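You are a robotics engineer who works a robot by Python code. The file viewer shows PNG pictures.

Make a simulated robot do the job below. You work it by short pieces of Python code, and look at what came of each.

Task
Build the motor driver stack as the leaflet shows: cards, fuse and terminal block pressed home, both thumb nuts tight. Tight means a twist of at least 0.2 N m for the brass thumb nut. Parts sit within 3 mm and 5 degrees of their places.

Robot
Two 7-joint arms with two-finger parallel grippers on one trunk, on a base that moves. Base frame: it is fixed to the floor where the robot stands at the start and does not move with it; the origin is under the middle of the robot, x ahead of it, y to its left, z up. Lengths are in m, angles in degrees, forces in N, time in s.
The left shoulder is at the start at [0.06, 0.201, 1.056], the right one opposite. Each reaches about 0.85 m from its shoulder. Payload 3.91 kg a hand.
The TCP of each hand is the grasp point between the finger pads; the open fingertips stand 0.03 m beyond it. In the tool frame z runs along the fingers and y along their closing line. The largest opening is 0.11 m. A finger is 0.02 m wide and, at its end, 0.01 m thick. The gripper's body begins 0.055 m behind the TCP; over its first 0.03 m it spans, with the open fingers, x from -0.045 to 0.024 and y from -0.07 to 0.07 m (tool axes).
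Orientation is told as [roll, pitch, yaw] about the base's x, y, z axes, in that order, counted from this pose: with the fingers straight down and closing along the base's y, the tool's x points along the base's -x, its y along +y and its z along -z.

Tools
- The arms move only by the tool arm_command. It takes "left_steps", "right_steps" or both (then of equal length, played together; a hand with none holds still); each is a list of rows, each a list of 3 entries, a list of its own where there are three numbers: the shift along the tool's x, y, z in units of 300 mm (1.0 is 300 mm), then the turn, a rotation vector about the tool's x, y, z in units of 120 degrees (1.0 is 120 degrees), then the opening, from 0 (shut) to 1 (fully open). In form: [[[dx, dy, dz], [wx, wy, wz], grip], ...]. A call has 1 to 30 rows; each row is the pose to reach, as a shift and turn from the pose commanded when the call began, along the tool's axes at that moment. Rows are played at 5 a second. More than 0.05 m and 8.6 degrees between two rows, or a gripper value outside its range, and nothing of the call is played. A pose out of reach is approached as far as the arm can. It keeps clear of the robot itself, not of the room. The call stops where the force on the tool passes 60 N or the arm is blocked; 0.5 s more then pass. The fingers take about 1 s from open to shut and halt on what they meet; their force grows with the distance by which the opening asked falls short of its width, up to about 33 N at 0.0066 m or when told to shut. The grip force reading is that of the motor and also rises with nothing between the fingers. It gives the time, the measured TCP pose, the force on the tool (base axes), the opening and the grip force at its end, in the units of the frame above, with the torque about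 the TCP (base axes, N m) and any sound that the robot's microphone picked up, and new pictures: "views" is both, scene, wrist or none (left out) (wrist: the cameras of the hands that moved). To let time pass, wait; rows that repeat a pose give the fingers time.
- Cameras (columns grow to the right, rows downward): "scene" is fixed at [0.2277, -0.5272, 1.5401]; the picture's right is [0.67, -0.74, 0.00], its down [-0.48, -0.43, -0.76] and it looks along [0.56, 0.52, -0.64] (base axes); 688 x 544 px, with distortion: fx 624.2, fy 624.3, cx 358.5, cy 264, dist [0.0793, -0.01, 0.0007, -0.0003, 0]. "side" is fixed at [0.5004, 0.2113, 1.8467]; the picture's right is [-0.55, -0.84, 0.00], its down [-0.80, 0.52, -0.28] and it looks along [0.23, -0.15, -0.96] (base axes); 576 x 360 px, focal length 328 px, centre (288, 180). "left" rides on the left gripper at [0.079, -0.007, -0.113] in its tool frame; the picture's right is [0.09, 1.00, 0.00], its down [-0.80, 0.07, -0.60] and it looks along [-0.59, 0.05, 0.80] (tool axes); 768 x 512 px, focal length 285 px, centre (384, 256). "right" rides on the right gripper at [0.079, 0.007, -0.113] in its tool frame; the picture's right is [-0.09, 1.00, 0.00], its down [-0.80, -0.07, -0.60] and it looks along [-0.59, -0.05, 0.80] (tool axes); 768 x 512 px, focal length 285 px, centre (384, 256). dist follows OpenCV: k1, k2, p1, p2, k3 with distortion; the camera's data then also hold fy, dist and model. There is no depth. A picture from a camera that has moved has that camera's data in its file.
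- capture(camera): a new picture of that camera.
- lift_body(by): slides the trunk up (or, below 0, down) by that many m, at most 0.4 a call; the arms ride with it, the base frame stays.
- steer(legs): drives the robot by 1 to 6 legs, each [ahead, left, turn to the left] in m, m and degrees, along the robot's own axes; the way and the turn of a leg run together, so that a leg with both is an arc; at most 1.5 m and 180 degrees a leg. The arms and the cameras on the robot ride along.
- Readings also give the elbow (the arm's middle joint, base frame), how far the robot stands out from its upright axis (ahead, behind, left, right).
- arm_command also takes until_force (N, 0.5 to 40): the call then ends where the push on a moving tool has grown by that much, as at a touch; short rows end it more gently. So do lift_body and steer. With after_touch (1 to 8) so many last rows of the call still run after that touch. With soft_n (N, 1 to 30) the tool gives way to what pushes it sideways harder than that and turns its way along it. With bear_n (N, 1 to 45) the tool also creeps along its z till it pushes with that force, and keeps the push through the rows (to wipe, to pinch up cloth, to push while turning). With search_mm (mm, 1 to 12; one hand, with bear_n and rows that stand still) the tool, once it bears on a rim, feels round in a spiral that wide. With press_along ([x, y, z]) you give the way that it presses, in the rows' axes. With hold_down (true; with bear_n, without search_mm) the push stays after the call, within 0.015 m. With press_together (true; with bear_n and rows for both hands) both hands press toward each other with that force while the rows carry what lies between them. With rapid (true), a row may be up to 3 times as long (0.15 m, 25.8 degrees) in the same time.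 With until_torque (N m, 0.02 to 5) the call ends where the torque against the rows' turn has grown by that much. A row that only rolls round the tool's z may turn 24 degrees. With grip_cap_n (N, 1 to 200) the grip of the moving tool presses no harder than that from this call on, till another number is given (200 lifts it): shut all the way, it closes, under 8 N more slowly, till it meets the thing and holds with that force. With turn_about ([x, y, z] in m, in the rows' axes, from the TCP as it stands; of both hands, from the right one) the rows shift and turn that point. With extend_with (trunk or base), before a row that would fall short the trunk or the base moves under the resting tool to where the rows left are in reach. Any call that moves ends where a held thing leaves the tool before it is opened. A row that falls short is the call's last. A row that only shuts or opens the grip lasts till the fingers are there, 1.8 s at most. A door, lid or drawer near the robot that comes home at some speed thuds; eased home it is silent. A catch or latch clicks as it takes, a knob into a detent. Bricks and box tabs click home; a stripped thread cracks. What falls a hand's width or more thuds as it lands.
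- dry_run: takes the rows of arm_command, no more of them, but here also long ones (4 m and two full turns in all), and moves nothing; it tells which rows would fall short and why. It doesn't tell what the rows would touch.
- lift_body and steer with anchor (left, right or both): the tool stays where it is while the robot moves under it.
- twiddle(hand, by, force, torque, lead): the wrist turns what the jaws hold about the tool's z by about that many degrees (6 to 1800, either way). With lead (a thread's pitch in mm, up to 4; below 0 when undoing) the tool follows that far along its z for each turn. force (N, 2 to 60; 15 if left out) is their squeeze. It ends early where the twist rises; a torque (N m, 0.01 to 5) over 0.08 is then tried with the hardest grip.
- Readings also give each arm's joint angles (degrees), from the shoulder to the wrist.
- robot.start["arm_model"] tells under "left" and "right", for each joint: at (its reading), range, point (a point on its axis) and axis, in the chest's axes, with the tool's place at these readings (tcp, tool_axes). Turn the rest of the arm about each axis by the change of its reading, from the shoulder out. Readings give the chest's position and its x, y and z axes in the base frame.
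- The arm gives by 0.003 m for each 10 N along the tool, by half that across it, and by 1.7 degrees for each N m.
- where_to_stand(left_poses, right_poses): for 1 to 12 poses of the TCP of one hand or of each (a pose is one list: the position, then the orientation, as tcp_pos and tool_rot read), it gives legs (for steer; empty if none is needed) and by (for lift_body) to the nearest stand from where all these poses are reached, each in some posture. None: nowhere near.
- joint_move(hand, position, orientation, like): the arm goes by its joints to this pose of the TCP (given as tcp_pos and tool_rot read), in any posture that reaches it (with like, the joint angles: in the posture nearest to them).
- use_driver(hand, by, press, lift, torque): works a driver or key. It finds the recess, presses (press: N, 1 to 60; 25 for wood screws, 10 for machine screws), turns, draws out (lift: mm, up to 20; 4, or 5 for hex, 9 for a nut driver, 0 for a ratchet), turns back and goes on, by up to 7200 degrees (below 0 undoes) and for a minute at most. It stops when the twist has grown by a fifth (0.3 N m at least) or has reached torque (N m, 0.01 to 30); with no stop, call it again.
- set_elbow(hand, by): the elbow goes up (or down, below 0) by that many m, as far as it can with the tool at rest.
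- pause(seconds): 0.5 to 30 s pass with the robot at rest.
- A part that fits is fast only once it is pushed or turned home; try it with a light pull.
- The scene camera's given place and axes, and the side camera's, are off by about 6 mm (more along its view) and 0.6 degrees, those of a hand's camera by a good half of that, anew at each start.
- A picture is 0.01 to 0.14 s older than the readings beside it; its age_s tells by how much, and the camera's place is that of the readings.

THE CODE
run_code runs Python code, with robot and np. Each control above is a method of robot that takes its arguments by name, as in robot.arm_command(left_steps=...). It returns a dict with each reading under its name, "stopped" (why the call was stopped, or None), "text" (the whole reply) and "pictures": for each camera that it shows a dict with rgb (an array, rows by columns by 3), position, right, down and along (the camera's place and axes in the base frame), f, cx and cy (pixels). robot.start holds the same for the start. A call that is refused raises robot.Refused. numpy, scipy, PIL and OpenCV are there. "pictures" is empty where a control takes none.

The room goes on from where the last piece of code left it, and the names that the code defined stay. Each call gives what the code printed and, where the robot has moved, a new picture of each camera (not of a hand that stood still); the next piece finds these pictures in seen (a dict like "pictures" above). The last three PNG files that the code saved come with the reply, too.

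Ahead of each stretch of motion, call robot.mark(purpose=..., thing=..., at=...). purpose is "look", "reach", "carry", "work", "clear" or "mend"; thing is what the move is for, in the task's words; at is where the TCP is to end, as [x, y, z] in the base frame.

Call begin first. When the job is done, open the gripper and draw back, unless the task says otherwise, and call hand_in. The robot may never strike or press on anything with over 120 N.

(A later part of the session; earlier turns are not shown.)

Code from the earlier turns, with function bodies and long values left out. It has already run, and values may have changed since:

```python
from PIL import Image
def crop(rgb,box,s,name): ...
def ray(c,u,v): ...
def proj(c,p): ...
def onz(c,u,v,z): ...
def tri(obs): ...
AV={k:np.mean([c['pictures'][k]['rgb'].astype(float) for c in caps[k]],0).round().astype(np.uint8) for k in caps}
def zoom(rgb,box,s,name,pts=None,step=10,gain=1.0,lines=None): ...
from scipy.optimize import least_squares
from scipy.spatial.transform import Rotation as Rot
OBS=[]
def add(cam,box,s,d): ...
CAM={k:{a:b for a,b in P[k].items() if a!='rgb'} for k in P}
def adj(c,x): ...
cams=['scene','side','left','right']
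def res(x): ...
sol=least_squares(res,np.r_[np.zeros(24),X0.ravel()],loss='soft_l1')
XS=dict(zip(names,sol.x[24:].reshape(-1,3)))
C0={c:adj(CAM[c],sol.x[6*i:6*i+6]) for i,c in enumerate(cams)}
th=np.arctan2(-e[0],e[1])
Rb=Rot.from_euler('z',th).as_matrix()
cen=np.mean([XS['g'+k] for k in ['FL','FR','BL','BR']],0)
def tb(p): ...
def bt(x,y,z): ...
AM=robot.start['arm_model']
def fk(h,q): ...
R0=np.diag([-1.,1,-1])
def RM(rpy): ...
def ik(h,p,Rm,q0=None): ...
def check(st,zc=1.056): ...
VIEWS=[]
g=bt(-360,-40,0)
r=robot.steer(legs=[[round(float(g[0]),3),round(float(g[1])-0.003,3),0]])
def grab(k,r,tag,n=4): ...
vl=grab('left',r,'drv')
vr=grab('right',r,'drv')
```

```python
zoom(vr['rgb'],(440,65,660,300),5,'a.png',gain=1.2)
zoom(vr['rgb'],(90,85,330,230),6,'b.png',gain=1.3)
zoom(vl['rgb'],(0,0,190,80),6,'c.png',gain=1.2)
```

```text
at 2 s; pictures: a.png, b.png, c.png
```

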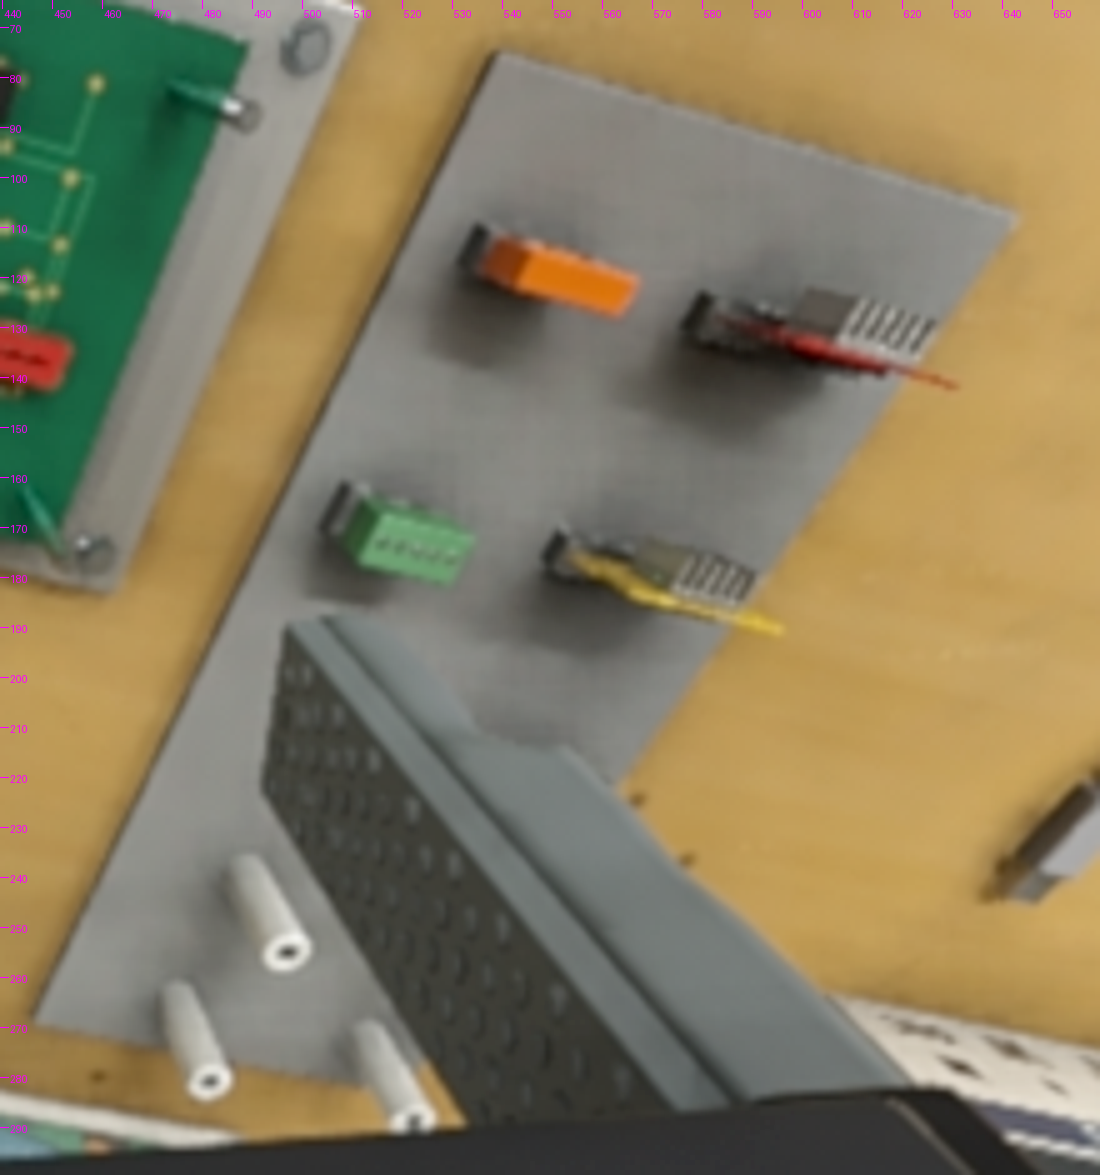

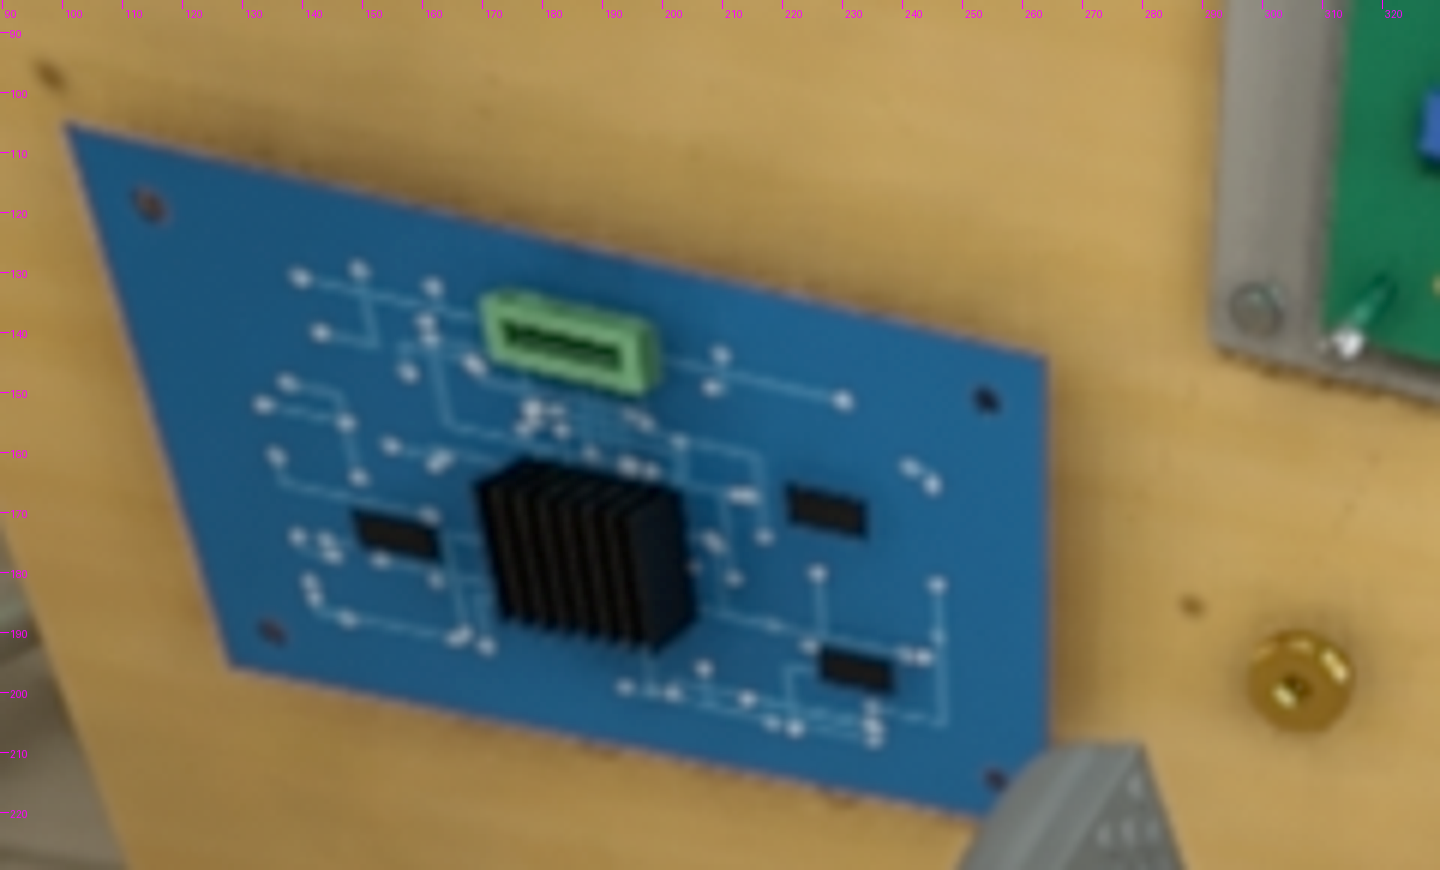

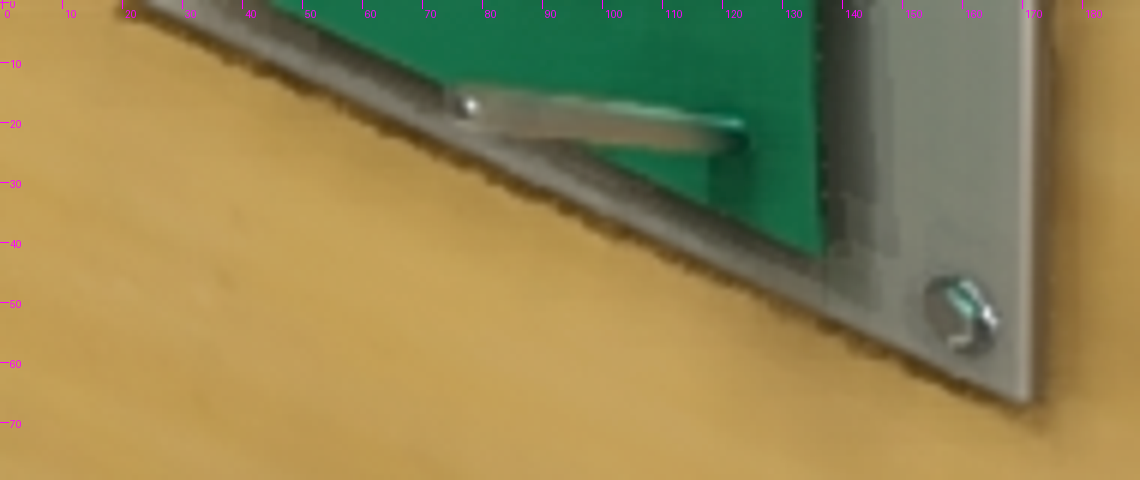

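```python
from scipy import ndimage as ndi
from scipy.sparse import lil_matrix
VIEWS.append(dict(cam='scene',c=CAM['scene'],rgb=AV['scene'],tag='start'))
VIEWS.append(dict(cam='side',c=CAM['side'],rgb=AV['side'],tag='start'))
idx=dict(left=0,right=1,scene=4,side=5)
OB={(idx[c],k):(u,v,0.5) for c,k,u,v in OBS}
def addv(i,box,s,d,sg=0.5):
    for k,(X,Y) in d.items(): OB[(i,k)]=(box[0]+(X+.5)/s-.5,box[1]+(Y+.5)/s-.5,sg)
addv(3,(285,0),6,dict(gFR=(213,127),gFL=(1230,441),pFL=(1367,402),pBL=(1068,1103),pBR=(43,858),sbFR=(280,232),sbFL=(1138,495),sbBL=(962,978),sbBR=(218,797),stFR=(228,229),stFL=(1227,528),stBR=(175,856),stBL=(1005,1058),bluR=(276,637),bluL=(475,689),yelR=(545,708),yelL=(738,758),redR=(806,779),redL=(988,826),fuR=(808,472),fuL=(925,501)))
addv(4,(170,260),7,dict(yelL=(565,427),redL=(483,283),redR=(551,393),fuL=(316,440),fuR=(355,505)))
addv(2,(190,0),5,dict(spFR=(142,862),spBR=(121,1045),tBR=(35,987),tBL=(532,1162),dot4=(699,802),dot5=(783,900),dot2=(163,1083),cYR=(402,386),cYL=(622,492),cBR=(347,684),cBL=(538,768),cRR=(475,6),cRL=(728,157),tmR=(123,270),tmC=(173,295),tmL=(223,319)))
addv(2,(0,0),6,dict(gBL=(824,259),pBL=(1029,403),sbBL=(733,137),stBL=(463,103)))
addv(3,(440,65),5,dict(tFR=(497,52),tFL=(1020,215),tBR=(33,1020),spFR=(288,951),spBR=(210,1081),spBL=(415,1123),dot2=(98,1076),dot4=(638,799),dot5=(687,860),cRL=(958,386),cYL=(785,630),cYR=(634,594),tmR=(383,544),tmC=(417,551),tmL=(451,559),fzFR=(530,250),fzFL=(642,279),fzBL=(622,319),fzBR=(513,290)))
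addv(0,(315,185),8,dict(cRR=(692,520),cYR=(545,757),fzFR=(368,347),fzFL=(508,396),fzBL=(495,438),fzBR=(352,386)))
addv(4,(145,185),7,dict(fzFL=(272,541),fzBL=(307,534),fzBR=(337,600),fzFR=(305,608)))
addv(3,(90,85),6,dict(bFR=(63,122),bFL=(1048,356),bBR=(229,666),hFR=(150,205),hFL=(986,400),hBR=(271,631),hBL=(995,778),dot=(1191,605),nut1=(1295,689),dot6=(50,76)))
addv(5,(305,80),9,dict(dot6=(882,782)))
PT=dict(XS)
MOUNT={c:sol.x[6*i:6*i+6].copy() for i,c in enumerate(cams)}
for v in VIEWS: v['d']=np.zeros(6)
def camof(i):
    v=VIEWS[i];return adj(v['c'],MOUNT[v['cam']]+v['d'])
def group(n):
    if n.startswith('gp'): return 'g'
    if n.startswith('bp'): return 'b'
    if n.startswith('dot'): return 'dot'
    if n.startswith('nut'): return 'nut'
    if n in('bluL','bluR','yelL','yelR','redL','redR'): return 'slot'
    if n[:2] in('cR','cY','cB'): return 'card'
    if n[:2] in('tm','fu'): return n[:2]
    return {'g':'g','sb':'g','p':'p','b':'b','h':'b','t':'t','sp':'sp','fz':'fz'}.get(n[:-2])
def BA():
    cnt={}
    for (i,k) in OB: cnt.setdefault(k,[]).append(i)
    ns=[k for k in cnt if len(cnt[k])>=2 or k in PT]
    for k in ns:
        if k not in PT: PT[k]=tri([(camof(i),*OB[(i,k)][:2]) for i in cnt[k]])[0]
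    gs=sorted({group(n) for n in ns}-{None});nv=len(VIEWS);o1=24+6*nv;o2=o1+3*len(ns)
    ni={n:j for j,n in enumerate(ns)}
    per=[[(ni[k],)+OB[(i,k)] for (ii,k) in OB if ii==i and k in ni] for i in range(nv)]
    per=[np.array(p).reshape(-1,4) for p in per]
    gi=np.array([(ni[n],gs.index(group(n))) for n in ns if group(n)])
    def f(x):
        X=x[o1:o2].reshape(-1,3)/1000;out=[]
        for i,v in enumerate(VIEWS):
            m=cams.index(v['cam']);c=adj(v['c'],(x[6*m:6*m+6]+x[24+6*i:30+6*i])/1000);p=per[i]
            if len(p): out.append(((proj(c,X[p[:,0].astype(int)])-p[:,1:3])/p[:,3:4]).ravel())
        out=[np.concatenate(out)];out[0]=np.sign(out[0])*np.sqrt(8*(np.sqrt(1+out[0]**2/4)-1))
        out+=[x[6*i:6*i+6]/(np.array([4,4,6,7,7,7])*(1 if i<2 else .55)) for i in range(4)]
        out+=[x[24+6*i:30+6*i]/(np.array([1,1,1,1.5,1.5,1.5])*(1 if v['cam'] in('left','right') else .01)) for i,v in enumerate(VIEWS)]
        out.append((X[gi[:,0],2]*1000-x[o2+gi[:,1]])/0.1)
        return np.concatenate(out)
    x0=np.r_[np.concatenate([MOUNT[c] for c in cams]),np.concatenate([v['d'] for v in VIEWS]),np.concatenate([PT[n] for n in ns]),[np.mean([PT[n][2] for n in ns if group(n)==g]) for g in gs]]*1000
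    s=least_squares(f,x0,method='lm',max_nfev=12*len(x0));x=s.x/1000
    for m,c in enumerate(cams): MOUNT[c]=x[6*m:6*m+6]
    for i,v in enumerate(VIEWS): v['d']=x[24+6*i:30+6*i]
    for n in ns: PT[n]=x[o1+3*ni[n]:o1+3*ni[n]+3]
    for i,v in enumerate(VIEWS):
        p=per[i]
        if len(p):
            e=proj(camof(i),x[o1:o2].reshape(-1,3)[p[:,0].astype(int)])-p[:,1:3]
            print(i,v['cam'],v['tag'],len(p),'rms %.2f'%np.sqrt((e**2).mean()),np.round(v['d']*1000,1),[(ns[int(a)],np.round(b,1).tolist()) for a,b in zip(p[:,0],e) if np.hypot(*b)>1.3])
    for c in cams: print(c,np.round(MOUNT[c]*1000,1))
    print({g:round(x[o2+j]*1000,1) for j,g in enumerate(gs)})
BA()
def blobs(rgb,kind):
    a=rgb.astype(float)
    ch=a[...,0]
    dog=ndi.gaussian_filter(ch,0.9)-ndi.gaussian_filter(ch,2.5)
    mx=(dog==ndi.maximum_filter(dog,5))&(dog>7)
    out=[]
    for y,x in zip(*np.nonzero(mx)):
        if y<4 or x<4 or y>=ch.shape[0]-4 or x>=ch.shape[1]-4: continue
        dx=0.5*(dog[y,x-1]-dog[y,x+1])/(dog[y,x-1]-2*dog[y,x]+dog[y,x+1]);dy=0.5*(dog[y-1,x]-dog[y+1,x])/(dog[y-1,x]-2*dog[y,x]+dog[y+1,x])
        out.append((x+dx,y+dy,dog[y,x]))
    return np.array(out)
B3=blobs(vr['rgb'],'g')
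zoom(vr['rgb'],(285,0,525,190),6,'a.png',pts=B3[:,:2])
```

```text
0 left start 35 rms 0.37 [ 0.3 -0.3 -0.4  0.4 -0.3 -0.7] [('cRR', [-0.1, -1.3])]
1 right start 12 rms 0.65 [ 0.3  0.6 -0.5 -0.8  0.2  0.2] [('stBR', [0.3, 2.9])]
2 left drv 19 rms 0.37 [-0.4  0.4  0.1 -0.1  0.6 -0.7] [('cRL', [-1.4, -1.3])]
3 right drv 50 rms 0.31 [-0.3 -0.5  1.   1.1 -0.3  0.3] []
4 scene start 53 rms 1.01 [-0.  0. -0.  0.  0.  0.] [('dot4', [-2.3, 9.7])]
5 side start 34 rms 0.25 [ 0.  0. -0. -0.  0.  0.] [('cRL', [-1.3, 0.2])]
scene [-2.7  0.2 -3.5  9.6  1.   0. ]
side [ 0.2  1.6 -0.9 -5.   4.2  2.1]
left [-0.3  0.3 -3.9  1.9  1.5 -9.5]
right [-0.   0.6  6.1  1.9 -0.8  3.5]
{'b': np.float64(819.4), 'card': np.float64(851.2), 'dot': np.float64(804.6), 'fu': np.float64(833.5), 'fz': np.float64(841.8), 'g': np.float64(822.9), 'nut': np.float64(816.8), 'p': np.float64(810.2), 'slot': np.float64(831.7), 'sp': np.float64(857.1), 't': np.float64(808.9), 'tm': np.float64(836.2)}
at 2 s; pictures: a.png
```

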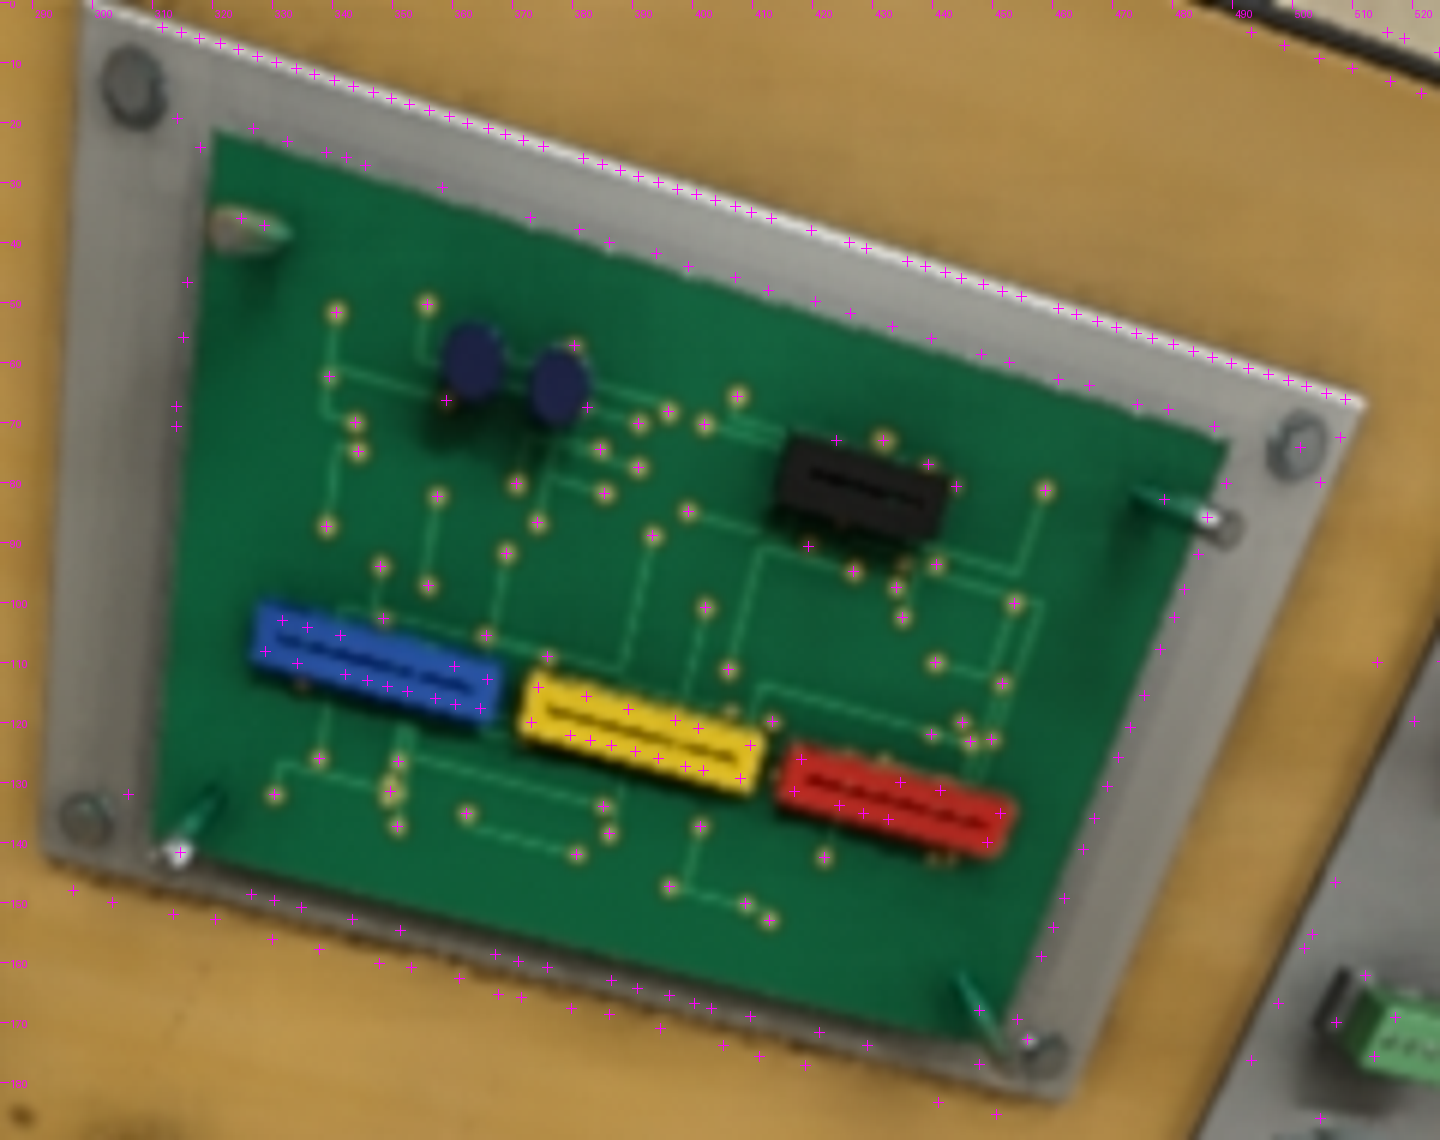

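```python
OB[(4,'dot5')]=OB.pop((4,'dot4')); OB.pop((1,'stBR'))
BA()
def frame():
    global th,Rb,cen
    e=(PT['gFL']-PT['gFR']+PT['gBL']-PT['gBR']);th=np.arctan2(-e[0],e[1]);Rb=Rot.from_euler('z',th).as_matrix();cen=np.mean([PT['g'+k] for k in ['FL','FR','BL','BR']],0)
    print('yaw',np.degrees(th),cen)
frame()
c3=camof(3);n=0
for u,v,s in B3:
    p=onz(c3,u,v,cen[2]);q=tb(p)
    if s>15 and abs(q[0])<45 and abs(q[1])<76 and not(3<q[0]<25) and not(-38<q[0]<-18 and 12<q[1]<50) and not(-42<q[0]<-20 and -52<q[1]<-20):
        PT['gp%d'%n]=p;n+=1
print(n);m=0
zb=PT['bFL'][2]
for u,v,s in B3:
    p=onz(c3,u,v,zb);q=tb(p)
    if s>18 and abs(q[0]-143)<46 and abs(q[1]+254)<76 and not(abs(q[1]+254)<26) and np.sum(np.hypot(B3[:,0]-u,B3[:,1]-v)<4.5)==1:
        PT['bp%d'%m]=p;m+=1
print(m)
def match(i,pre,rad=1.3,c=None,thr=10,sg=0.25):
    v=VIEWS[i];c=c or camof(i)
    if 'B' not in v: v['B']=blobs(v['rgb'],'g')
    B=v['B'];B=B[B[:,2]>thr];k=0
    for nme in [a for a in PT if a.startswith(pre)]:
        OB.pop((i,nme),None)
        uv=proj(c,PT[nme])[0];d=np.hypot(*(B[:,:2]-uv).T);j=d.argmin()
        if d[j]<rad: OB[(i,nme)]=(B[j,0],B[j,1],sg);k+=1
    return k
for i in (0,1,3,4): print(i,match(i,'gp'),match(i,'bp'))
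BA();frame()
for n in sorted(PT):
    if n[:2] not in('gp','bp'): print(n,tb(PT[n]),end='; ')
def toolcam(h):
    # camera in the tool frame (nominal, mean of readings) with the fitted mount error
    vs=[v for v in VIEWS if v['cam']==h]
    c=dict(f=285.1,cx=384.,cy=256.)
    c['position']=np.mean([RM(v['rot']).T@(v['c']['position']-v['tcp']) for v in vs],0)
    for a in('right','down','along'): c[a]=np.mean([RM(v['rot']).T@v['c'][a] for v in vs],0)
    return adj(c,MOUNT[h])
def fing(op,c):
    L=[]
    for s in(-1,1):
        y=s*op/2
        L.append(proj(c,np.array([[.01,y,-.02],[.01,y,.03],[-.01,y,.03],[-.01,y,-.02]])))
        L.append(proj(c,np.array([[.01,y,.03],[.01,y+s*.01,.03]])))
    return L
zoom(vl['rgb'],(190,170,590,310),3,'a.png',lines=fing(.11,toolcam('left')),step=20,gain=1.3)
zoom(VIEWS[1]['rgb'],(190,170,590,310),3,'b.png',lines=fing(.11,toolcam('right')),step=20,gain=1.3)
```

```text
0 left start 35 rms 0.36 [ 0.3 -0.3 -0.5  0.4 -0.4 -0.6] [('cRR', [-0.1, -1.3])]
1 right start 11 rms 0.29 [ 0.3  0.5 -0.3 -0.8  0.1  0.1] []
2 left drv 19 rms 0.36 [-0.4  0.3  0.1 -0.1  0.7 -0.9] [('cRL', [-1.5, -1.2])]
3 right drv 50 rms 0.30 [-0.3 -0.4  0.9  1.1 -0.3  0.4] []
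4 scene start 53 rms 0.29 [-0.  0. -0.  0.  0.  0.] []
5 side start 34 rms 0.25 [ 0.  0. -0. -0.  0.  0.] [('cRL', [-1.3, 0.2])]
scene [-3.1  0.4 -4.   9.8  1.6  0.1]
side [ 0.3  1.6 -1.1 -4.9  4.1  2. ]
left [-0.3  0.4 -3.9  2.1  1.7 -9.6]
right [-0.   0.6  6.3  2.3 -1.   3.4]
{'b': np.float64(819.2), 'card': np.float64(851.1), 'dot': np.float64(804.2), 'fu': np.float64(833.5), 'fz': np.float64(841.7), 'g': np.float64(822.7), 'nut': np.float64(816.6), 'p': np.float64(810.1), 'slot': np.float64(831.6), 'sp': np.float64(857.0), 't': np.float64(808.8), 'tm': np.float64(836.1)}
yaw -18.992568151852375 [0.6178 0.0696 0.8227]
40
33
0 28 21
1 21 18
3 40 33
4 31 30
0 left start 84 rms 0.28 [ 0.5 -0.1 -0.5  0.6 -0.6 -0.5] [('cRR', [-0.2, -1.5])]
1 right start 50 rms 0.27 [ 0.2  0.4  0.1 -0.9  0.3  0.4] []
2 left drv 19 rms 0.37 [-0.4  0.3  0.1  0.1  0.6 -1. ] [('cRL', [-1.5, -1.2])]
3 right drv 123 rms 0.23 [-0.3 -0.4  0.5  1.3 -0.4  0.1] [('stBR', [-1.3, 0.3])]
4 scene start 114 rms 0.26 [-0.  0. -0.  0.  0.  0.] []
5 side start 34 rms 0.26 [ 0.  0. -0. -0.  0.  0.] [('cRL', [-1.3, 0.2])]
scene [-2.1  0.9 -4.3  9.8  0.5  0.4]
side [ 0.5  1.7 -1.5 -5.3  4.6  2. ]
left [ 0.4  0.8 -4.   4.4 -0.1 -9.9]
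right [-0.4  0.3  6.4  2.8 -0.6  3.9]
{'b': np.float64(819.8), 'card': np.float64(851.1), 'dot': np.float64(804.2), 'fu': np.float64(833.4), 'fz': np.float64(841.6), 'g': np.float64(823.7), 'nut': np.float64(816.8), 'p': np.float64(810.2), 'slot': np.float64(831.6), 'sp': np.float64(856.9), 't': np.float64(808.8), 'tm': np.float64(836.2)}
yaw -19.00684475921207 [0.6169 0.0693 0.8237]
bBL [ 205.6 -155.9  819.7]; bBR [ 205.6 -351.5  819.7]; bFL [  82.4 -156.3  819.7]; bFR [  82.6 -351.1  819.7]; bluL [ 14.  -34.2 831.6]; bluR [ 14.5 -75.5 831.6]; cBL [ 92.6 285.4 851.1]; cRL [-35.9 288.  851. ]; cRR [-36.9 240.7 851.1]; cYL [ 27.9 287.  851.1]; cYR [ 28.  240.6 851.1]; dot [ 141.1 -126.4  804.2]; dot2 [255.  195.6 804.2]; dot3 [287.3 295.1 804.2]; dot4 [101.4 321.  804.2]; dot5 [118.2 351.5 804.2]; dot6 [  79.2 -363.4  804.2]; fuL [-38.2  41.7 833.4]; fuR [-37.3  18.5 833.4]; fzBL [-30.2 204.  841.6]; fzBR [-30.  175.1 841.6]; fzFL [-39.2 203.2 841.6]; fzFR [-38.6 174.6 841.6]; gBL [ 61.2  97.7 823.7]; gBR [ 61.2 -97.1 823.7]; gFL [-61.2  96.8 823.7]; gFR [-61.2 -97.4 823.7]; hBL [ 192.9 -169.5  819.8]; hBR [ 192.8 -338.6  819.8]; hFL [  95.4 -169.3  819.8]; hFR [  95.6 -338.4  819.7]; nut1 [151.  -97.2 816.8]; nut2 [ 380.6 -291.1  816.8]; pBL [ 73.7 123.8 810.2]; pBR [  74.4 -123.2  810.2]; pFL [-73.4 124.2 810.2]; pFR [ -73.1 -123.4  810.2]; redL [ 14.2  75.5 831.6]; redR [ 14.7  34.7 831.5]; sbBL [ 49.   84.5 823.7]; sbBR [ 49.1 -84.4 823.7]; sbFL [-48.6  83.9 823.7]; sbFR [-49.2 -83.9 823.7]; spBL [208.7 278.6 856.9]; spBR [208.  203.4 856.9]; spFL [153.9 278.9 856.9]; spFR [153.4 203.5 856.9]; stBL [ 48.2  84.1 875.3]; stBR [ 47.6 -84.4 877.2]; stFL [-48.7  84.7 878.6]; stFR [-48.6 -84.2 875.4]; tBL [232.  308.1 808.8]; tBR [232.9 159.5 808.8]; tFL [-73.8 307.8 808.8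]; tFR [-73.6 159.8 808.8]; tmC [ 34.8 188.8 836.2]; tmL [ 34.7 198.9 836.2]; tmR [ 34.9 178.8 836.2]; yelL [ 13.8  20.4 831.6]; yelR [ 14.8 -20.9 831.6];
at 2 s; pictures: a.png, b.png
```

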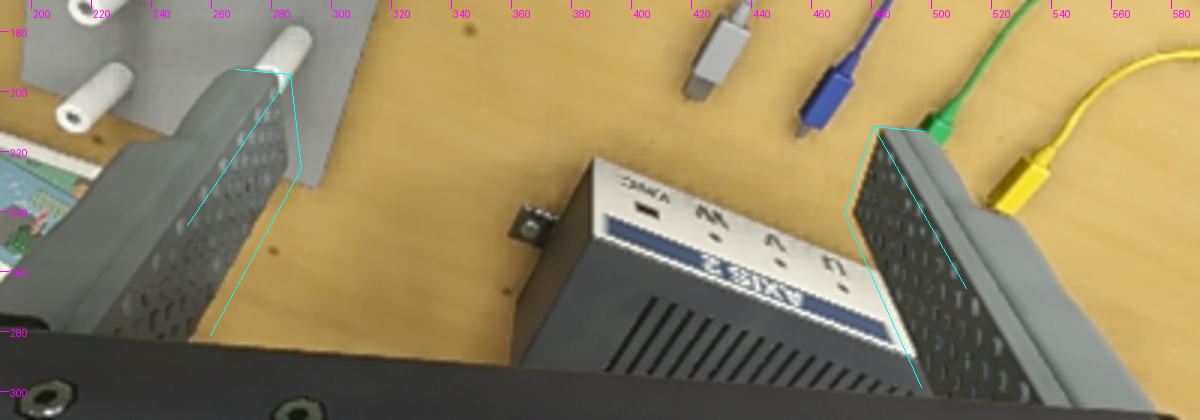

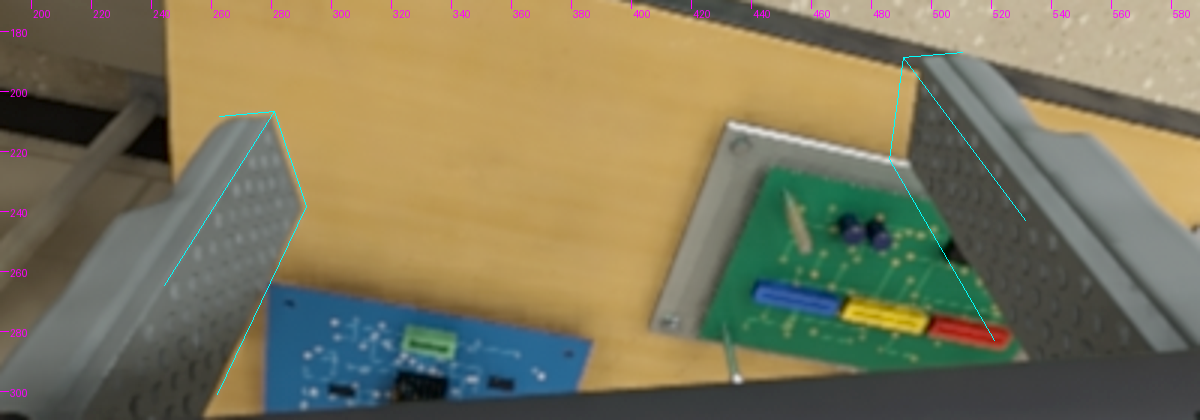

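```python
def sheet(ims,name,cols=2):
    w=max(i.width for i in ims);h=max(i.height for i in ims);rows=-(-len(ims)//cols)
    S=Image.new('RGB',(w*cols,h*rows))
    for k,i in enumerate(ims): S.paste(i,((k%cols)*w,(k//cols)*h))
    S.save(name)
sheet([zoom(VIEWS[0]['rgb'],(250,180,310,240),10,None,gain=1.4),zoom(VIEWS[2]['rgb'],(455,195,515,255),10,None,gain=1.4),zoom(VIEWS[1]['rgb'],(250,195,310,255),10,None,gain=1.4),zoom(VIEWS[1]['rgb'],(470,175,530,235),10,None,gain=1.4)],'a.png')
sheet([zoom(VIEWS[2]['rgb'],(x-15,y-15,x+15,y+15),10,None,gain=2) for x,y in[(206,303),(289,309),(484,323),(560,328)]]+[zoom(VIEWS[1]['rgb'],(x-15,y-15,x+15,y+15),10,None,gain=2) for x,y in[(184,340),(274,334),(502,319),(601,313)]],'b.png',4)
```

```text
at 2 s; pictures: a.png, b.png
```

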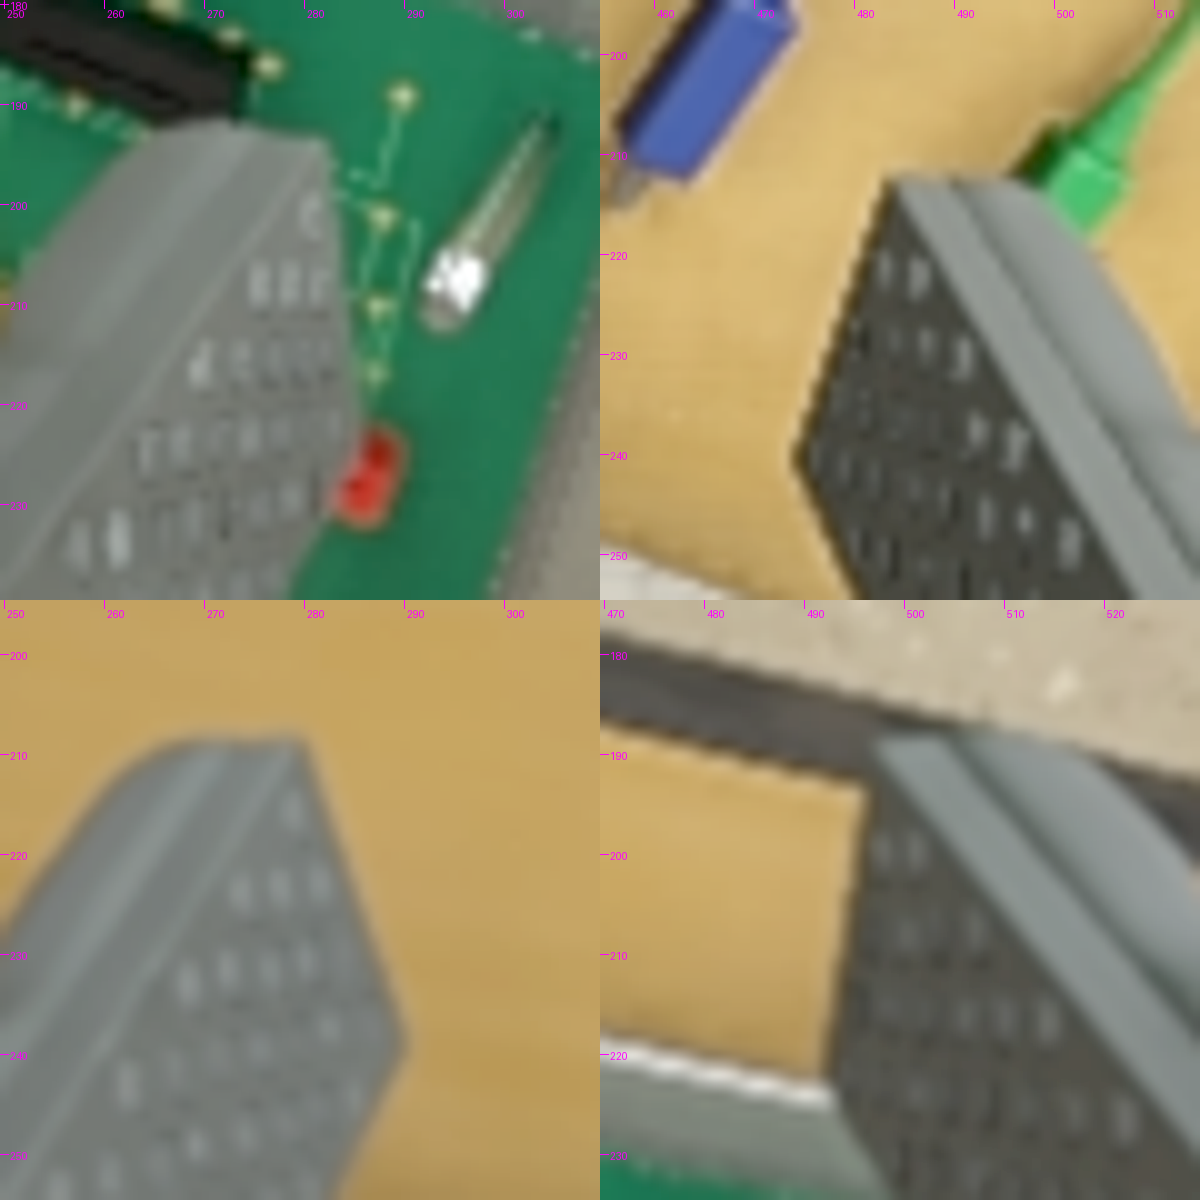

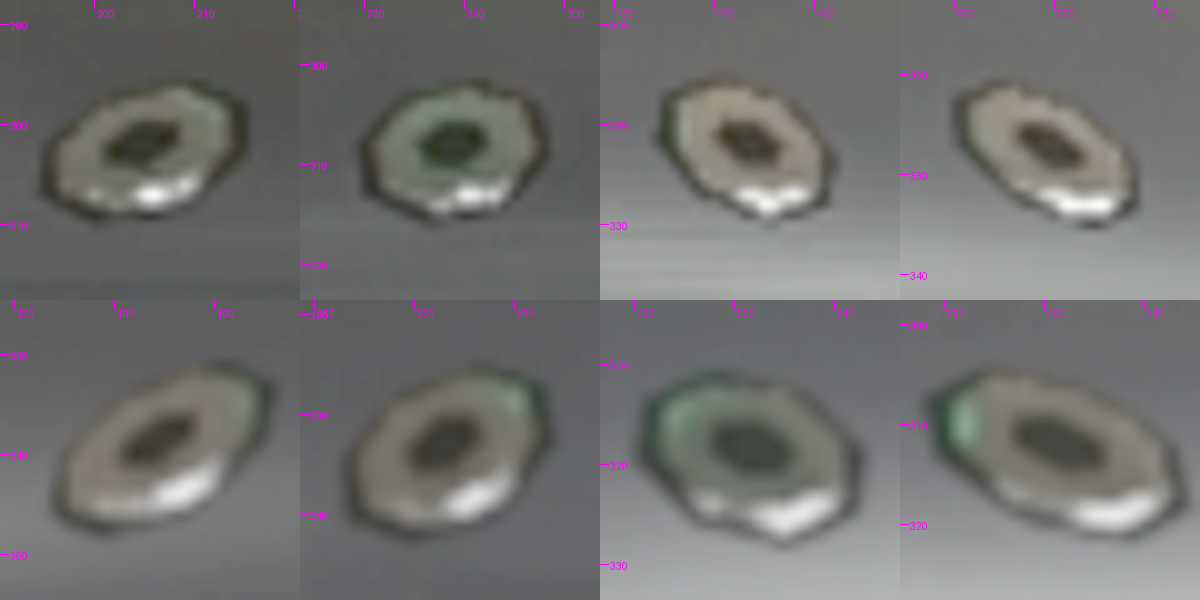

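```python
def nomcam(h):
    s=1 if h=='left' else -1
    al=np.array([-.5923,.0521*s,.8040]);al/=np.linalg.norm(al);ri=np.array([al[1],-al[0],0]);ri/=np.linalg.norm(ri)
    return dict(f=285.1,cx=384.,cy=256.,position=np.array([.0786,-.0069*s,-.1132]),right=ri,down=np.cross(al,ri),along=al)
def toolcam(h): return adj(nomcam(h),MOUNT[h])
FO={'left':[(.11,'n',-1,282.35,193.25),(.11,'f',-1,285.95,222.05),(.11,'n',1,483.25,212.25),(.11,'f',1,473.85,240.55),(0,'s2',-1,204.75,301.95),(0,'s1',-1,288.85,307.85),(0,'s1',1,483.55,321.75),(0,'s2',1,559.65,327.25)],
'right':[(.11,'n',-1,280.05,208.15),(.11,'f',-1,290.55,238.85),(.11,'n',1,496.75,188.25),(.11,'f',1,491.85,222.55),(0,'s2',-1,184.35,338.75),(0,'s1',-1,273.05,332.75),(0,'s1',1,501.65,318.25),(0,'s2',1,601.45,311.85)]}
GEO=np.array([0,10,30,24,-60,25,46.]) # gap extra, half width, tip z, screw x, z, y1, y2 (mm)
def fres(mounts,G):
    out=[]
    for h in FO:
        c=adj(nomcam(h),mounts[h])
        for op,k,s,u,v in FO[h]:
            p=[G[1]*(1 if k=='n' else -1),s*(op*500+G[0]),G[2]] if k in'nf' else [G[3],s*G[5 if k=='s1' else 6],G[4]]
            out.append((proj(c,np.array(p)/1000)[0]-[u,v])/(0.5 if k in 'nf' else 0.25))
    return np.r_[np.concatenate(out),G[0]/1.5,(G[1]-10)/1,(G[2]-30)/1,(G[3]-24)/3]
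def BA(verbose=True):
    global GEO
    cnt={}
    for (i,k) in OB: cnt.setdefault(k,[]).append(i)
    ns=[k for k in cnt if len(cnt[k])>=2 or (k in PT and group(k))]
    for k in ns:
        if k not in PT: PT[k]=tri([(camof(i),*OB[(i,k)][:2]) for i in cnt[k]])[0]
    gs=sorted({group(n) for n in ns}-{None});nv=len(VIEWS);o1=24+6*nv;o2=o1+3*len(ns);o3=o2+len(gs)
    ni={n:j for j,n in enumerate(ns)}
    per=[np.array([(ni[k],)+OB[(i,k)] for (ii,k) in OB if ii==i and k in ni]).reshape(-1,4) for i in range(nv)]
    gi=np.array([(ni[n],gs.index(group(n))) for n in ns if group(n)])
    def vres(i,x):
        v=VIEWS[i];m=cams.index(v['cam']);p=per[i]
        c=adj(v['c'],(x[6*m:6*m+6]+x[24+6*i:30+6*i])/1000)
        return ((proj(c,x[o1:o2].reshape(-1,3)[p[:,0].astype(int)]/1000)-p[:,1:3])/p[:,3:4]).ravel()
    x=np.r_[np.r_[np.concatenate([MOUNT[c] for c in cams]),np.concatenate([v['d'] for v in VIEWS]),np.concatenate([PT[n] for n in ns]),[np.mean([PT[n][2] for n in ns if group(n)==g]) for g in gs]]*1000,GEO]
    N=len(x);h=1e-3
    for it in range(8):
        Hm=np.zeros((N,N));b=np.zeros(N)
        def acc(J,r): 
            nonlocal Hm,b
            Hm+=J.T@J;b+=J.T@r
        for i,v in enumerate(VIEWS):
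            p=per[i]
            if not len(p): continue
            r0=vres(i,x);J=np.zeros((len(r0),N));m=cams.index(v['cam'])
            for a in range(6):
                y=x.copy();y[6*m+a]+=h;J[:,6*m+a]=J[:,24+6*i+a]=(vres(i,y)-r0)/h
            for a in range(3):
                y=x.copy();y[o1+a:o2:3]+=h;J[np.arange(len(r0)),o1+3*np.repeat(p[:,0].astype(int),2)+a]=(vres(i,y)-r0)/h
            w=(1+r0**2/4)**-.5;acc(J*w[:,None],r0*w)
        ff=lambda y:fres({'left':y[12:18]/1000,'right':y[18:24]/1000},y[o3:])
        r0=ff(x);J=np.zeros((len(r0),N))
        for a in list(range(12,24))+list(range(o3,N)):
            y=x.copy();y[a]+=h;J[:,a]=(ff(y)-r0)/h
        acc(J,r0);fr=r0
        sg=np.concatenate([np.array([4,4,6,7,7,7])*(1 if i<2 else .55) for i in range(4)]+[np.array([1,1,1,1.5,1.5,1.5])*(1 if v['cam'] in('left','right') else .01) for v in VIEWS])
        Hm[np.arange(o1),np.arange(o1)]+=1/sg**2;b[:o1]+=x[:o1]/sg**2
        J=np.zeros((len(gi),N));J[np.arange(len(gi)),o1+3*gi[:,0]+2]=10;J[np.arange(len(gi)),o2+gi[:,1]]=-10;acc(J,J@x)
        x=x-np.linalg.solve(Hm+1e-6*np.eye(N),b)
    sd=np.sqrt(np.diag(np.linalg.inv(Hm+1e-6*np.eye(N))))
    GEO=x[o3:].copy()
    for m,c in enumerate(cams): MOUNT[c]=x[6*m:6*m+6]/1000
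    for i,v in enumerate(VIEWS): v['d']=x[24+6*i:30+6*i]/1000
    for n in ns: PT[n]=x[o1+3*ni[n]:o1+3*ni[n]+3]/1000
    if verbose:
      for i,v in enumerate(VIEWS):
        p=per[i]
        if len(p):
            e=vres(i,x).reshape(-1,2)*p[:,3:4]
            print(i,v['cam'],v['tag'],len(p),'rms %.2f'%np.sqrt((e**2).mean()),np.round(v['d']*1000,1),[(ns[int(a)],np.round(b,1).tolist()) for a,b in zip(p[:,0],e) if np.hypot(*b)>1.4])
    for m,c in enumerate(cams): print(c,np.round(MOUNT[c]*1000,1),np.round(sd[6*m:6*m+6],1))
    print({g:round(float(x[o2+j]),1) for j,g in enumerate(gs)});print('GEO',np.round(GEO,1),'finger res',np.round(np.sqrt((fr**2).mean()),2),np.round(fr[-4:],1))
BA();frame()
def show(ns): print('; '.join(n+' '+str(tb(PT[n])) for n in ns))
show([n for n in sorted(PT) if n[:2] not in('gp','bp')])
```

```text
0 left start 84 rms 0.27 [-0.3 -0.3 -0.2  0.9 -0.8  1. ] [('cRR', [-0.1, -1.5])]
1 right start 50 rms 0.27 [ 0.5  0.2 -0.4 -0.8  0.4 -1. ] []
2 left drv 19 rms 0.55 [-0.5  0.5  0.5 -0.1  0.3 -0.6] [('cRL', [-2.5, -2.0])]
3 right drv 123 rms 0.22 [ 0.4 -0.3  0.3  1.  -0.4 -1.1] [('stBR', [-1.6, 0.3])]
4 scene start 114 rms 0.26 [-0.  0. -0.  0.  0.  0.] []
5 side start 34 rms 0.24 [ 0.  0. -0. -0.  0.  0.] []
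scene [-0.5  2.  -5.3 10.   0.9  0.5] [1.9 1.7 2.3 1.4 1.6 1.2]
side [ 0.9  1.4 -2.1 -4.3  4.1  2.4] [3.1 3.2 2.4 3.1 2.8 1.6]
left [  0.8   1.2  -3.2   3.9   0.1 -11.1] [0.2 0.6 1.9 1.7 1.2 0.8]
right [-2.1  0.9  7.9  3.5 -0.5  5.6] [0.2 0.6 1.7 1.7 1.1 0.7]
{'b': 818.0, 'card': 849.6, 'dot': 802.3, 'fu': 831.7, 'fz': 839.8, 'g': 822.0, 'nut': 815.1, 'p': 808.4, 'slot': 829.9, 'sp': 855.1, 't': 807.0, 'tm': 834.4}
GEO [  1.6   9.6  29.9  22.9 -65.   25.8  47.1] finger res 0.77 [ 1.1 -0.4 -0.1 -0.4]
yaw -19.06418772068355 [0.6182 0.0685 0.822 ]
bBL [ 206.2 -156.2  818. ]; bBR [ 206.3 -352.2  818. ]; bFL [  82.6 -156.7  818. ]; bFR [  83.1 -351.9  818. ]; bluL [ 14.1 -34.3 829.9]; bluR [ 14.6 -75.7 829.9]; cBL [ 92.5 286.4 849.6]; cRL [-36.6 287.9 849.6]; cRR [-37.4 241.3 849.6]; cYL [ 27.7 287.9 849.6]; cYR [ 27.9 241.3 849.6]; dot [ 141.6 -126.6  802.3]; dot2 [255.7 196.5 802.3]; dot3 [288.  296.2 802.3]; dot4 [101.5 322.1 802.3]; dot5 [118.3 352.7 802.3]; dot6 [  79.6 -364.3  802.3]; fuL [-38.3  41.8 831.7]; fuR [-37.4  18.5 831.7]; fzBL [-30.4 204.5 839.8]; fzBR [-30.1 175.6 839.8]; fzFL [-39.5 203.7 839.8]; fzFR [-38.8 175.1 839.8]; gBL [ 61.4  98.  822. ]; gBR [ 61.3 -97.4 822. ]; gFL [-61.4  97.  822. ]; gFR [-61.3 -97.7 821.9]; hBL [ 193.4 -169.8  818. ]; hBR [ 193.5 -339.3  818. ]; hFL [  95.7 -169.7  818. ]; hFR [  96.  -339.1  818. ]; nut1 [151.5 -97.4 815.1]; nut2 [ 381.7 -291.6  815.1]; pBL [ 73.9 124.2 808.4]; pBR [  74.7 -123.5  808.4]; pFL [-73.7 124.5 808.4]; pFR [ -73.2 -123.8  808.4]; redL [ 14.2  75.6 829.9]; redR [ 14.7  34.8 829.9]; sbBL [ 49.2  84.8 822. ]; sbBR [ 49.2 -84.6 822. ]; sbFL [-48.7  84.  822. ]; sbFR [-49.2 -84.2 822. ]; spBL [209.1 279.5 855.1]; spBR [208.6 204.2 855.1]; spFL [154.2 279.8 855.1]; spFR [153.8 204.3 855.1]; stBL [ 48.3  84.3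 873.8]; stBR [ 47.9 -85.  875.7]; stFL [-48.9  84.8 877. ]; stFR [-48.6 -84.5 873.8]; tBL [232.6 309.3 807. ]; tBR [233.4 160.2 807. ]; tFL [-74.2 308.7 807. ]; tFR [-73.9 160.2 806.9]; tmC [ 34.8 189.4 834.4]; tmL [ 34.7 199.5 834.4]; tmR [ 34.8 179.3 834.4]; yelL [ 13.9  20.4 829.9]; yelR [ 14.9 -21.  829.9]
at 2 s; pictures: none, as the robot has not moved
```

```python
def TR(yaw=0,pitch=0,roll=0): return Rb@Rot.from_euler('xyz',[roll,pitch,yaw],degrees=True).as_matrix()@R0
def pose_from_cam(h,c):
    t=toolcam(h);Rc=np.stack([c['right'],c['down'],c['along']],1);Rt=np.stack([t['right'],t['down'],t['along']],1)
    Rm=Rc@Rt.T;return c['position']-Rm@t['position'],Rm
def cam_from_pose(h,p,Rm):
    t=toolcam(h);c=dict(t);c['position']=p+Rm@t['position']
    for a in('right','down','along'): c[a]=Rm@t[a]
    return c
def rpy(Rm): return np.round(Rot.from_matrix(Rb.T@Rm@R0.T).as_euler('xyz',degrees=True),2)
CMD={}
for h,i in(('left',2),('right',3)):
    p,Rm=pose_from_cam(h,camof(i));print(h,tb(p),rpy(Rm),tb(r[h+'_tcp_pos']),rpy(RM(r[h+'_tool_rot'])))
    CMD[h]=[p,RM([0,0,0]),1.0]
def plan(h,wps,n=None,vmax=0.042,wmax=7.5,blend=0.03):
    # flowing path through waypoints (p,R,grip): rounded corners, eased start and end
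    W=[tuple(CMD[h])]+[(np.array(p),Rm,g) for p,Rm,g in wps];p0,Rs=W[0][:2]
    S=[]
    for a,b in zip(W[:-1],W[1:]):
        rv=Rot.from_matrix(a[1].T@b[1]).as_rotvec()
        L=max(np.linalg.norm(b[0]-a[0]),np.degrees(np.linalg.norm(rv))/wmax*vmax,0.001);m=max(2,int(L/0.0005))
        for t in np.arange(m)/m:
            S.append(np.r_[Rs.T@(a[0]+t*(b[0]-a[0])-p0),Rot.from_matrix(Rs.T@a[1]@Rot.from_rotvec(rv*t).as_matrix()).as_rotvec(),a[2]+t*(b[2]-a[2])])
    b=W[-1];S.append(np.r_[Rs.T@(b[0]-p0),Rot.from_matrix(Rs.T@b[1]).as_rotvec(),b[2]]);S=np.array(S)
    k=min(int(blend/0.0005/2),len(S)//2-1)
    if k>0 and len(W)>2:
        Pd=np.r_[2*S[0]-S[k:0:-1],S,2*S[-1]-S[-2:-k-2:-1]];S=ndi.uniform_filter1d(Pd,2*k+1,axis=0)[k:-k]
    Lt=len(S)*0.0005
    if n is None: n=max(2,int(np.ceil(Lt/vmax))+2)
    w=np.ones(n)
    if n>=4: w[0]=.45;w[-1]=.3;w[-2]=.7
    s=np.cumsum(w)/w.sum()*(len(S)-1)
    return np.array([[np.interp(a,np.arange(len(S)),S[:,j]) for j in range(7)] for a in s])
def rows(Q): return [[[float(a) for a in q[:3]/0.3],[float(a) for a in np.degrees(q[3:6])/120],float(np.clip(q[6],0,1))] for q in Q]
def commit(h,q):
    p,Rm,g=CMD[h];CMD[h]=[p+Rm@q[:3],Rm@Rot.from_rotvec(q[3:6]).as_matrix(),q[6]]
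def brief(r,hs):
    for h in hs: print(h,'tcp',tb(r[h+'_tcp_pos']),rpy(RM(r[h+'_tool_rot'])),'cmd',tb(CMD[h][0]),'F',np.round(Rb.T@r[h+'_contact_force'],1),'T',np.round(Rb.T@r[h+'_wrist_torque'],2),'open',r[h+'_opening'],'grip',r[h+'_finger_force'],'q',r[h+'_joint angles'])
    print('stopped:',r['stopped'],'|',r['text'].split('\n')[-1],{k:r[k] for k in r if 'sound' in k or 'heard' in k})
def go(left=None,right=None,dry=False,n=None,kw={},**pk):
    global r
    W={h:w for h,w in(('left',left),('right',right)) if w}
    n=n or max(len(plan(h,w,**pk)) for h,w in W.items())
    Q={h:plan(h,w,n=n,**pk) for h,w in W.items()};a={h+'_steps':rows(q) for h,q in Q.items()}
    if dry: print(n,robot.dry_run(**a)['text']);return
    r=robot.arm_command(**a,**kw)
    for h in Q: commit(h,Q[h][-1])
    brief(r,W);return r
parkR=(bt(120,-280,985),TR(0,18,18),0.6)
c=cam_from_pose('right',*parkR[:2]);print(np.round(proj(c,[PT[k] for k in['stFL','stBL','stFR','stBR','redL','bluR']])))
go(left=[(bt(87,264,960),TR(-90),0.4),(bt(87,264,905),TR(-90),0.3)],right=[parkR],dry=True)
```

```text
left [  28.   372.3 1081.6] [-0.01  0.03 19.05] [  27.6  372.3 1082.2] [ 0.   -0.1  19.06]
right [  15.    -8.1 1103.2] [-0.01  0.02 19.09] [  14.    -8.2 1103.3] [ 0.    0.   19.06]
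[[713. -68.]
 [690.  61.]
 [549. -58.]
 [550.  83.]
 [639.  41.]
 [521.  57.]]
18 every row is in reach
at 2 s; pictures: scene, side
```

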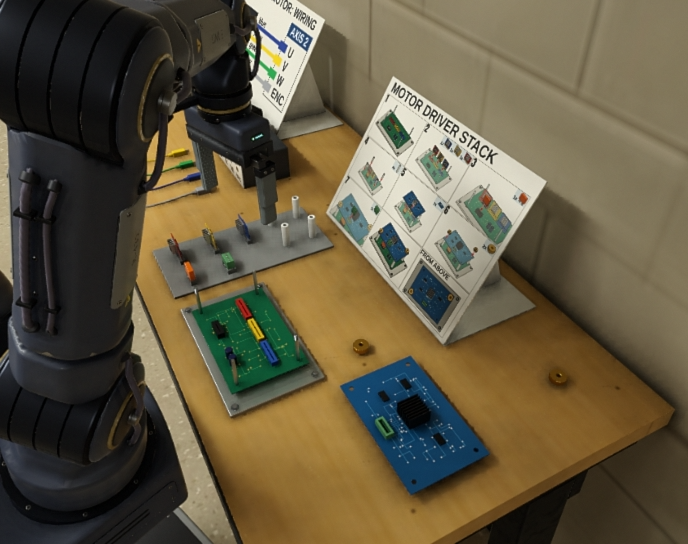

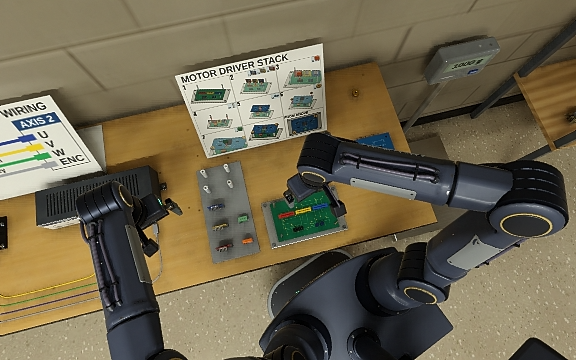

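```python
for X,yw_,pi_,ro_ in[(70,0,20,20),(70,20,25,20),(90,45,30,0),(100,60,10,-20),(120,90,-20,-20),(120,90,-20,0),(120,110,-20,0)]:
    c=cam_from_pose('right',bt(X,-280,985),TR(yw_,pi_,ro_));print(X,yw_,pi_,ro_,tb(c['position']),np.round(proj(c,[PT[k] for k in['stFL','stBL','stFR','stBR','redL','bluR']])).tolist())
```

```text
70 0 20 20 [  36.1 -312.6 1106.3] [[678.0, 11.0], [665.0, 119.0], [534.0, 29.0], [541.0, 147.0], [618.0, 97.0], [512.0, 119.0]]
70 20 25 20 [  59.4 -318.6 1108.8] [[679.0, 157.0], [657.0, 242.0], [560.0, 129.0], [544.0, 228.0], [618.0, 212.0], [524.0, 198.0]]
90 45 30 0 [  80.  -283.9 1114.7] [[837.0, 395.0], [739.0, 470.0], [685.0, 262.0], [600.0, 348.0], [708.0, 405.0], [598.0, 310.0]]
100 60 10 -20 [  37.2 -307.2 1095.7] [[809.0, 512.0], [652.0, 496.0], [765.0, 348.0], [597.0, 368.0], [673.0, 446.0], [629.0, 333.0]]
120 90 -20 -20 [  79.2 -382.9 1053.4] [[563.0, 345.0], [493.0, 328.0], [613.0, 291.0], [510.0, 277.0], [519.0, 305.0], [542.0, 252.0]]
120 90 -20 0 [ 115.6 -385.7 1060.8] [[501.0, 312.0], [443.0, 313.0], [535.0, 255.0], [455.0, 262.0], [459.0, 287.0], [473.0, 235.0]]
120 110 -20 0 [ 152.1 -380.8 1060.8] [[420.0, 324.0], [368.0, 319.0], [465.0, 278.0], [398.0, 271.0], [388.0, 296.0], [416.0, 249.0]]
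at 2 s; pictures: none, as the robot has not moved
```

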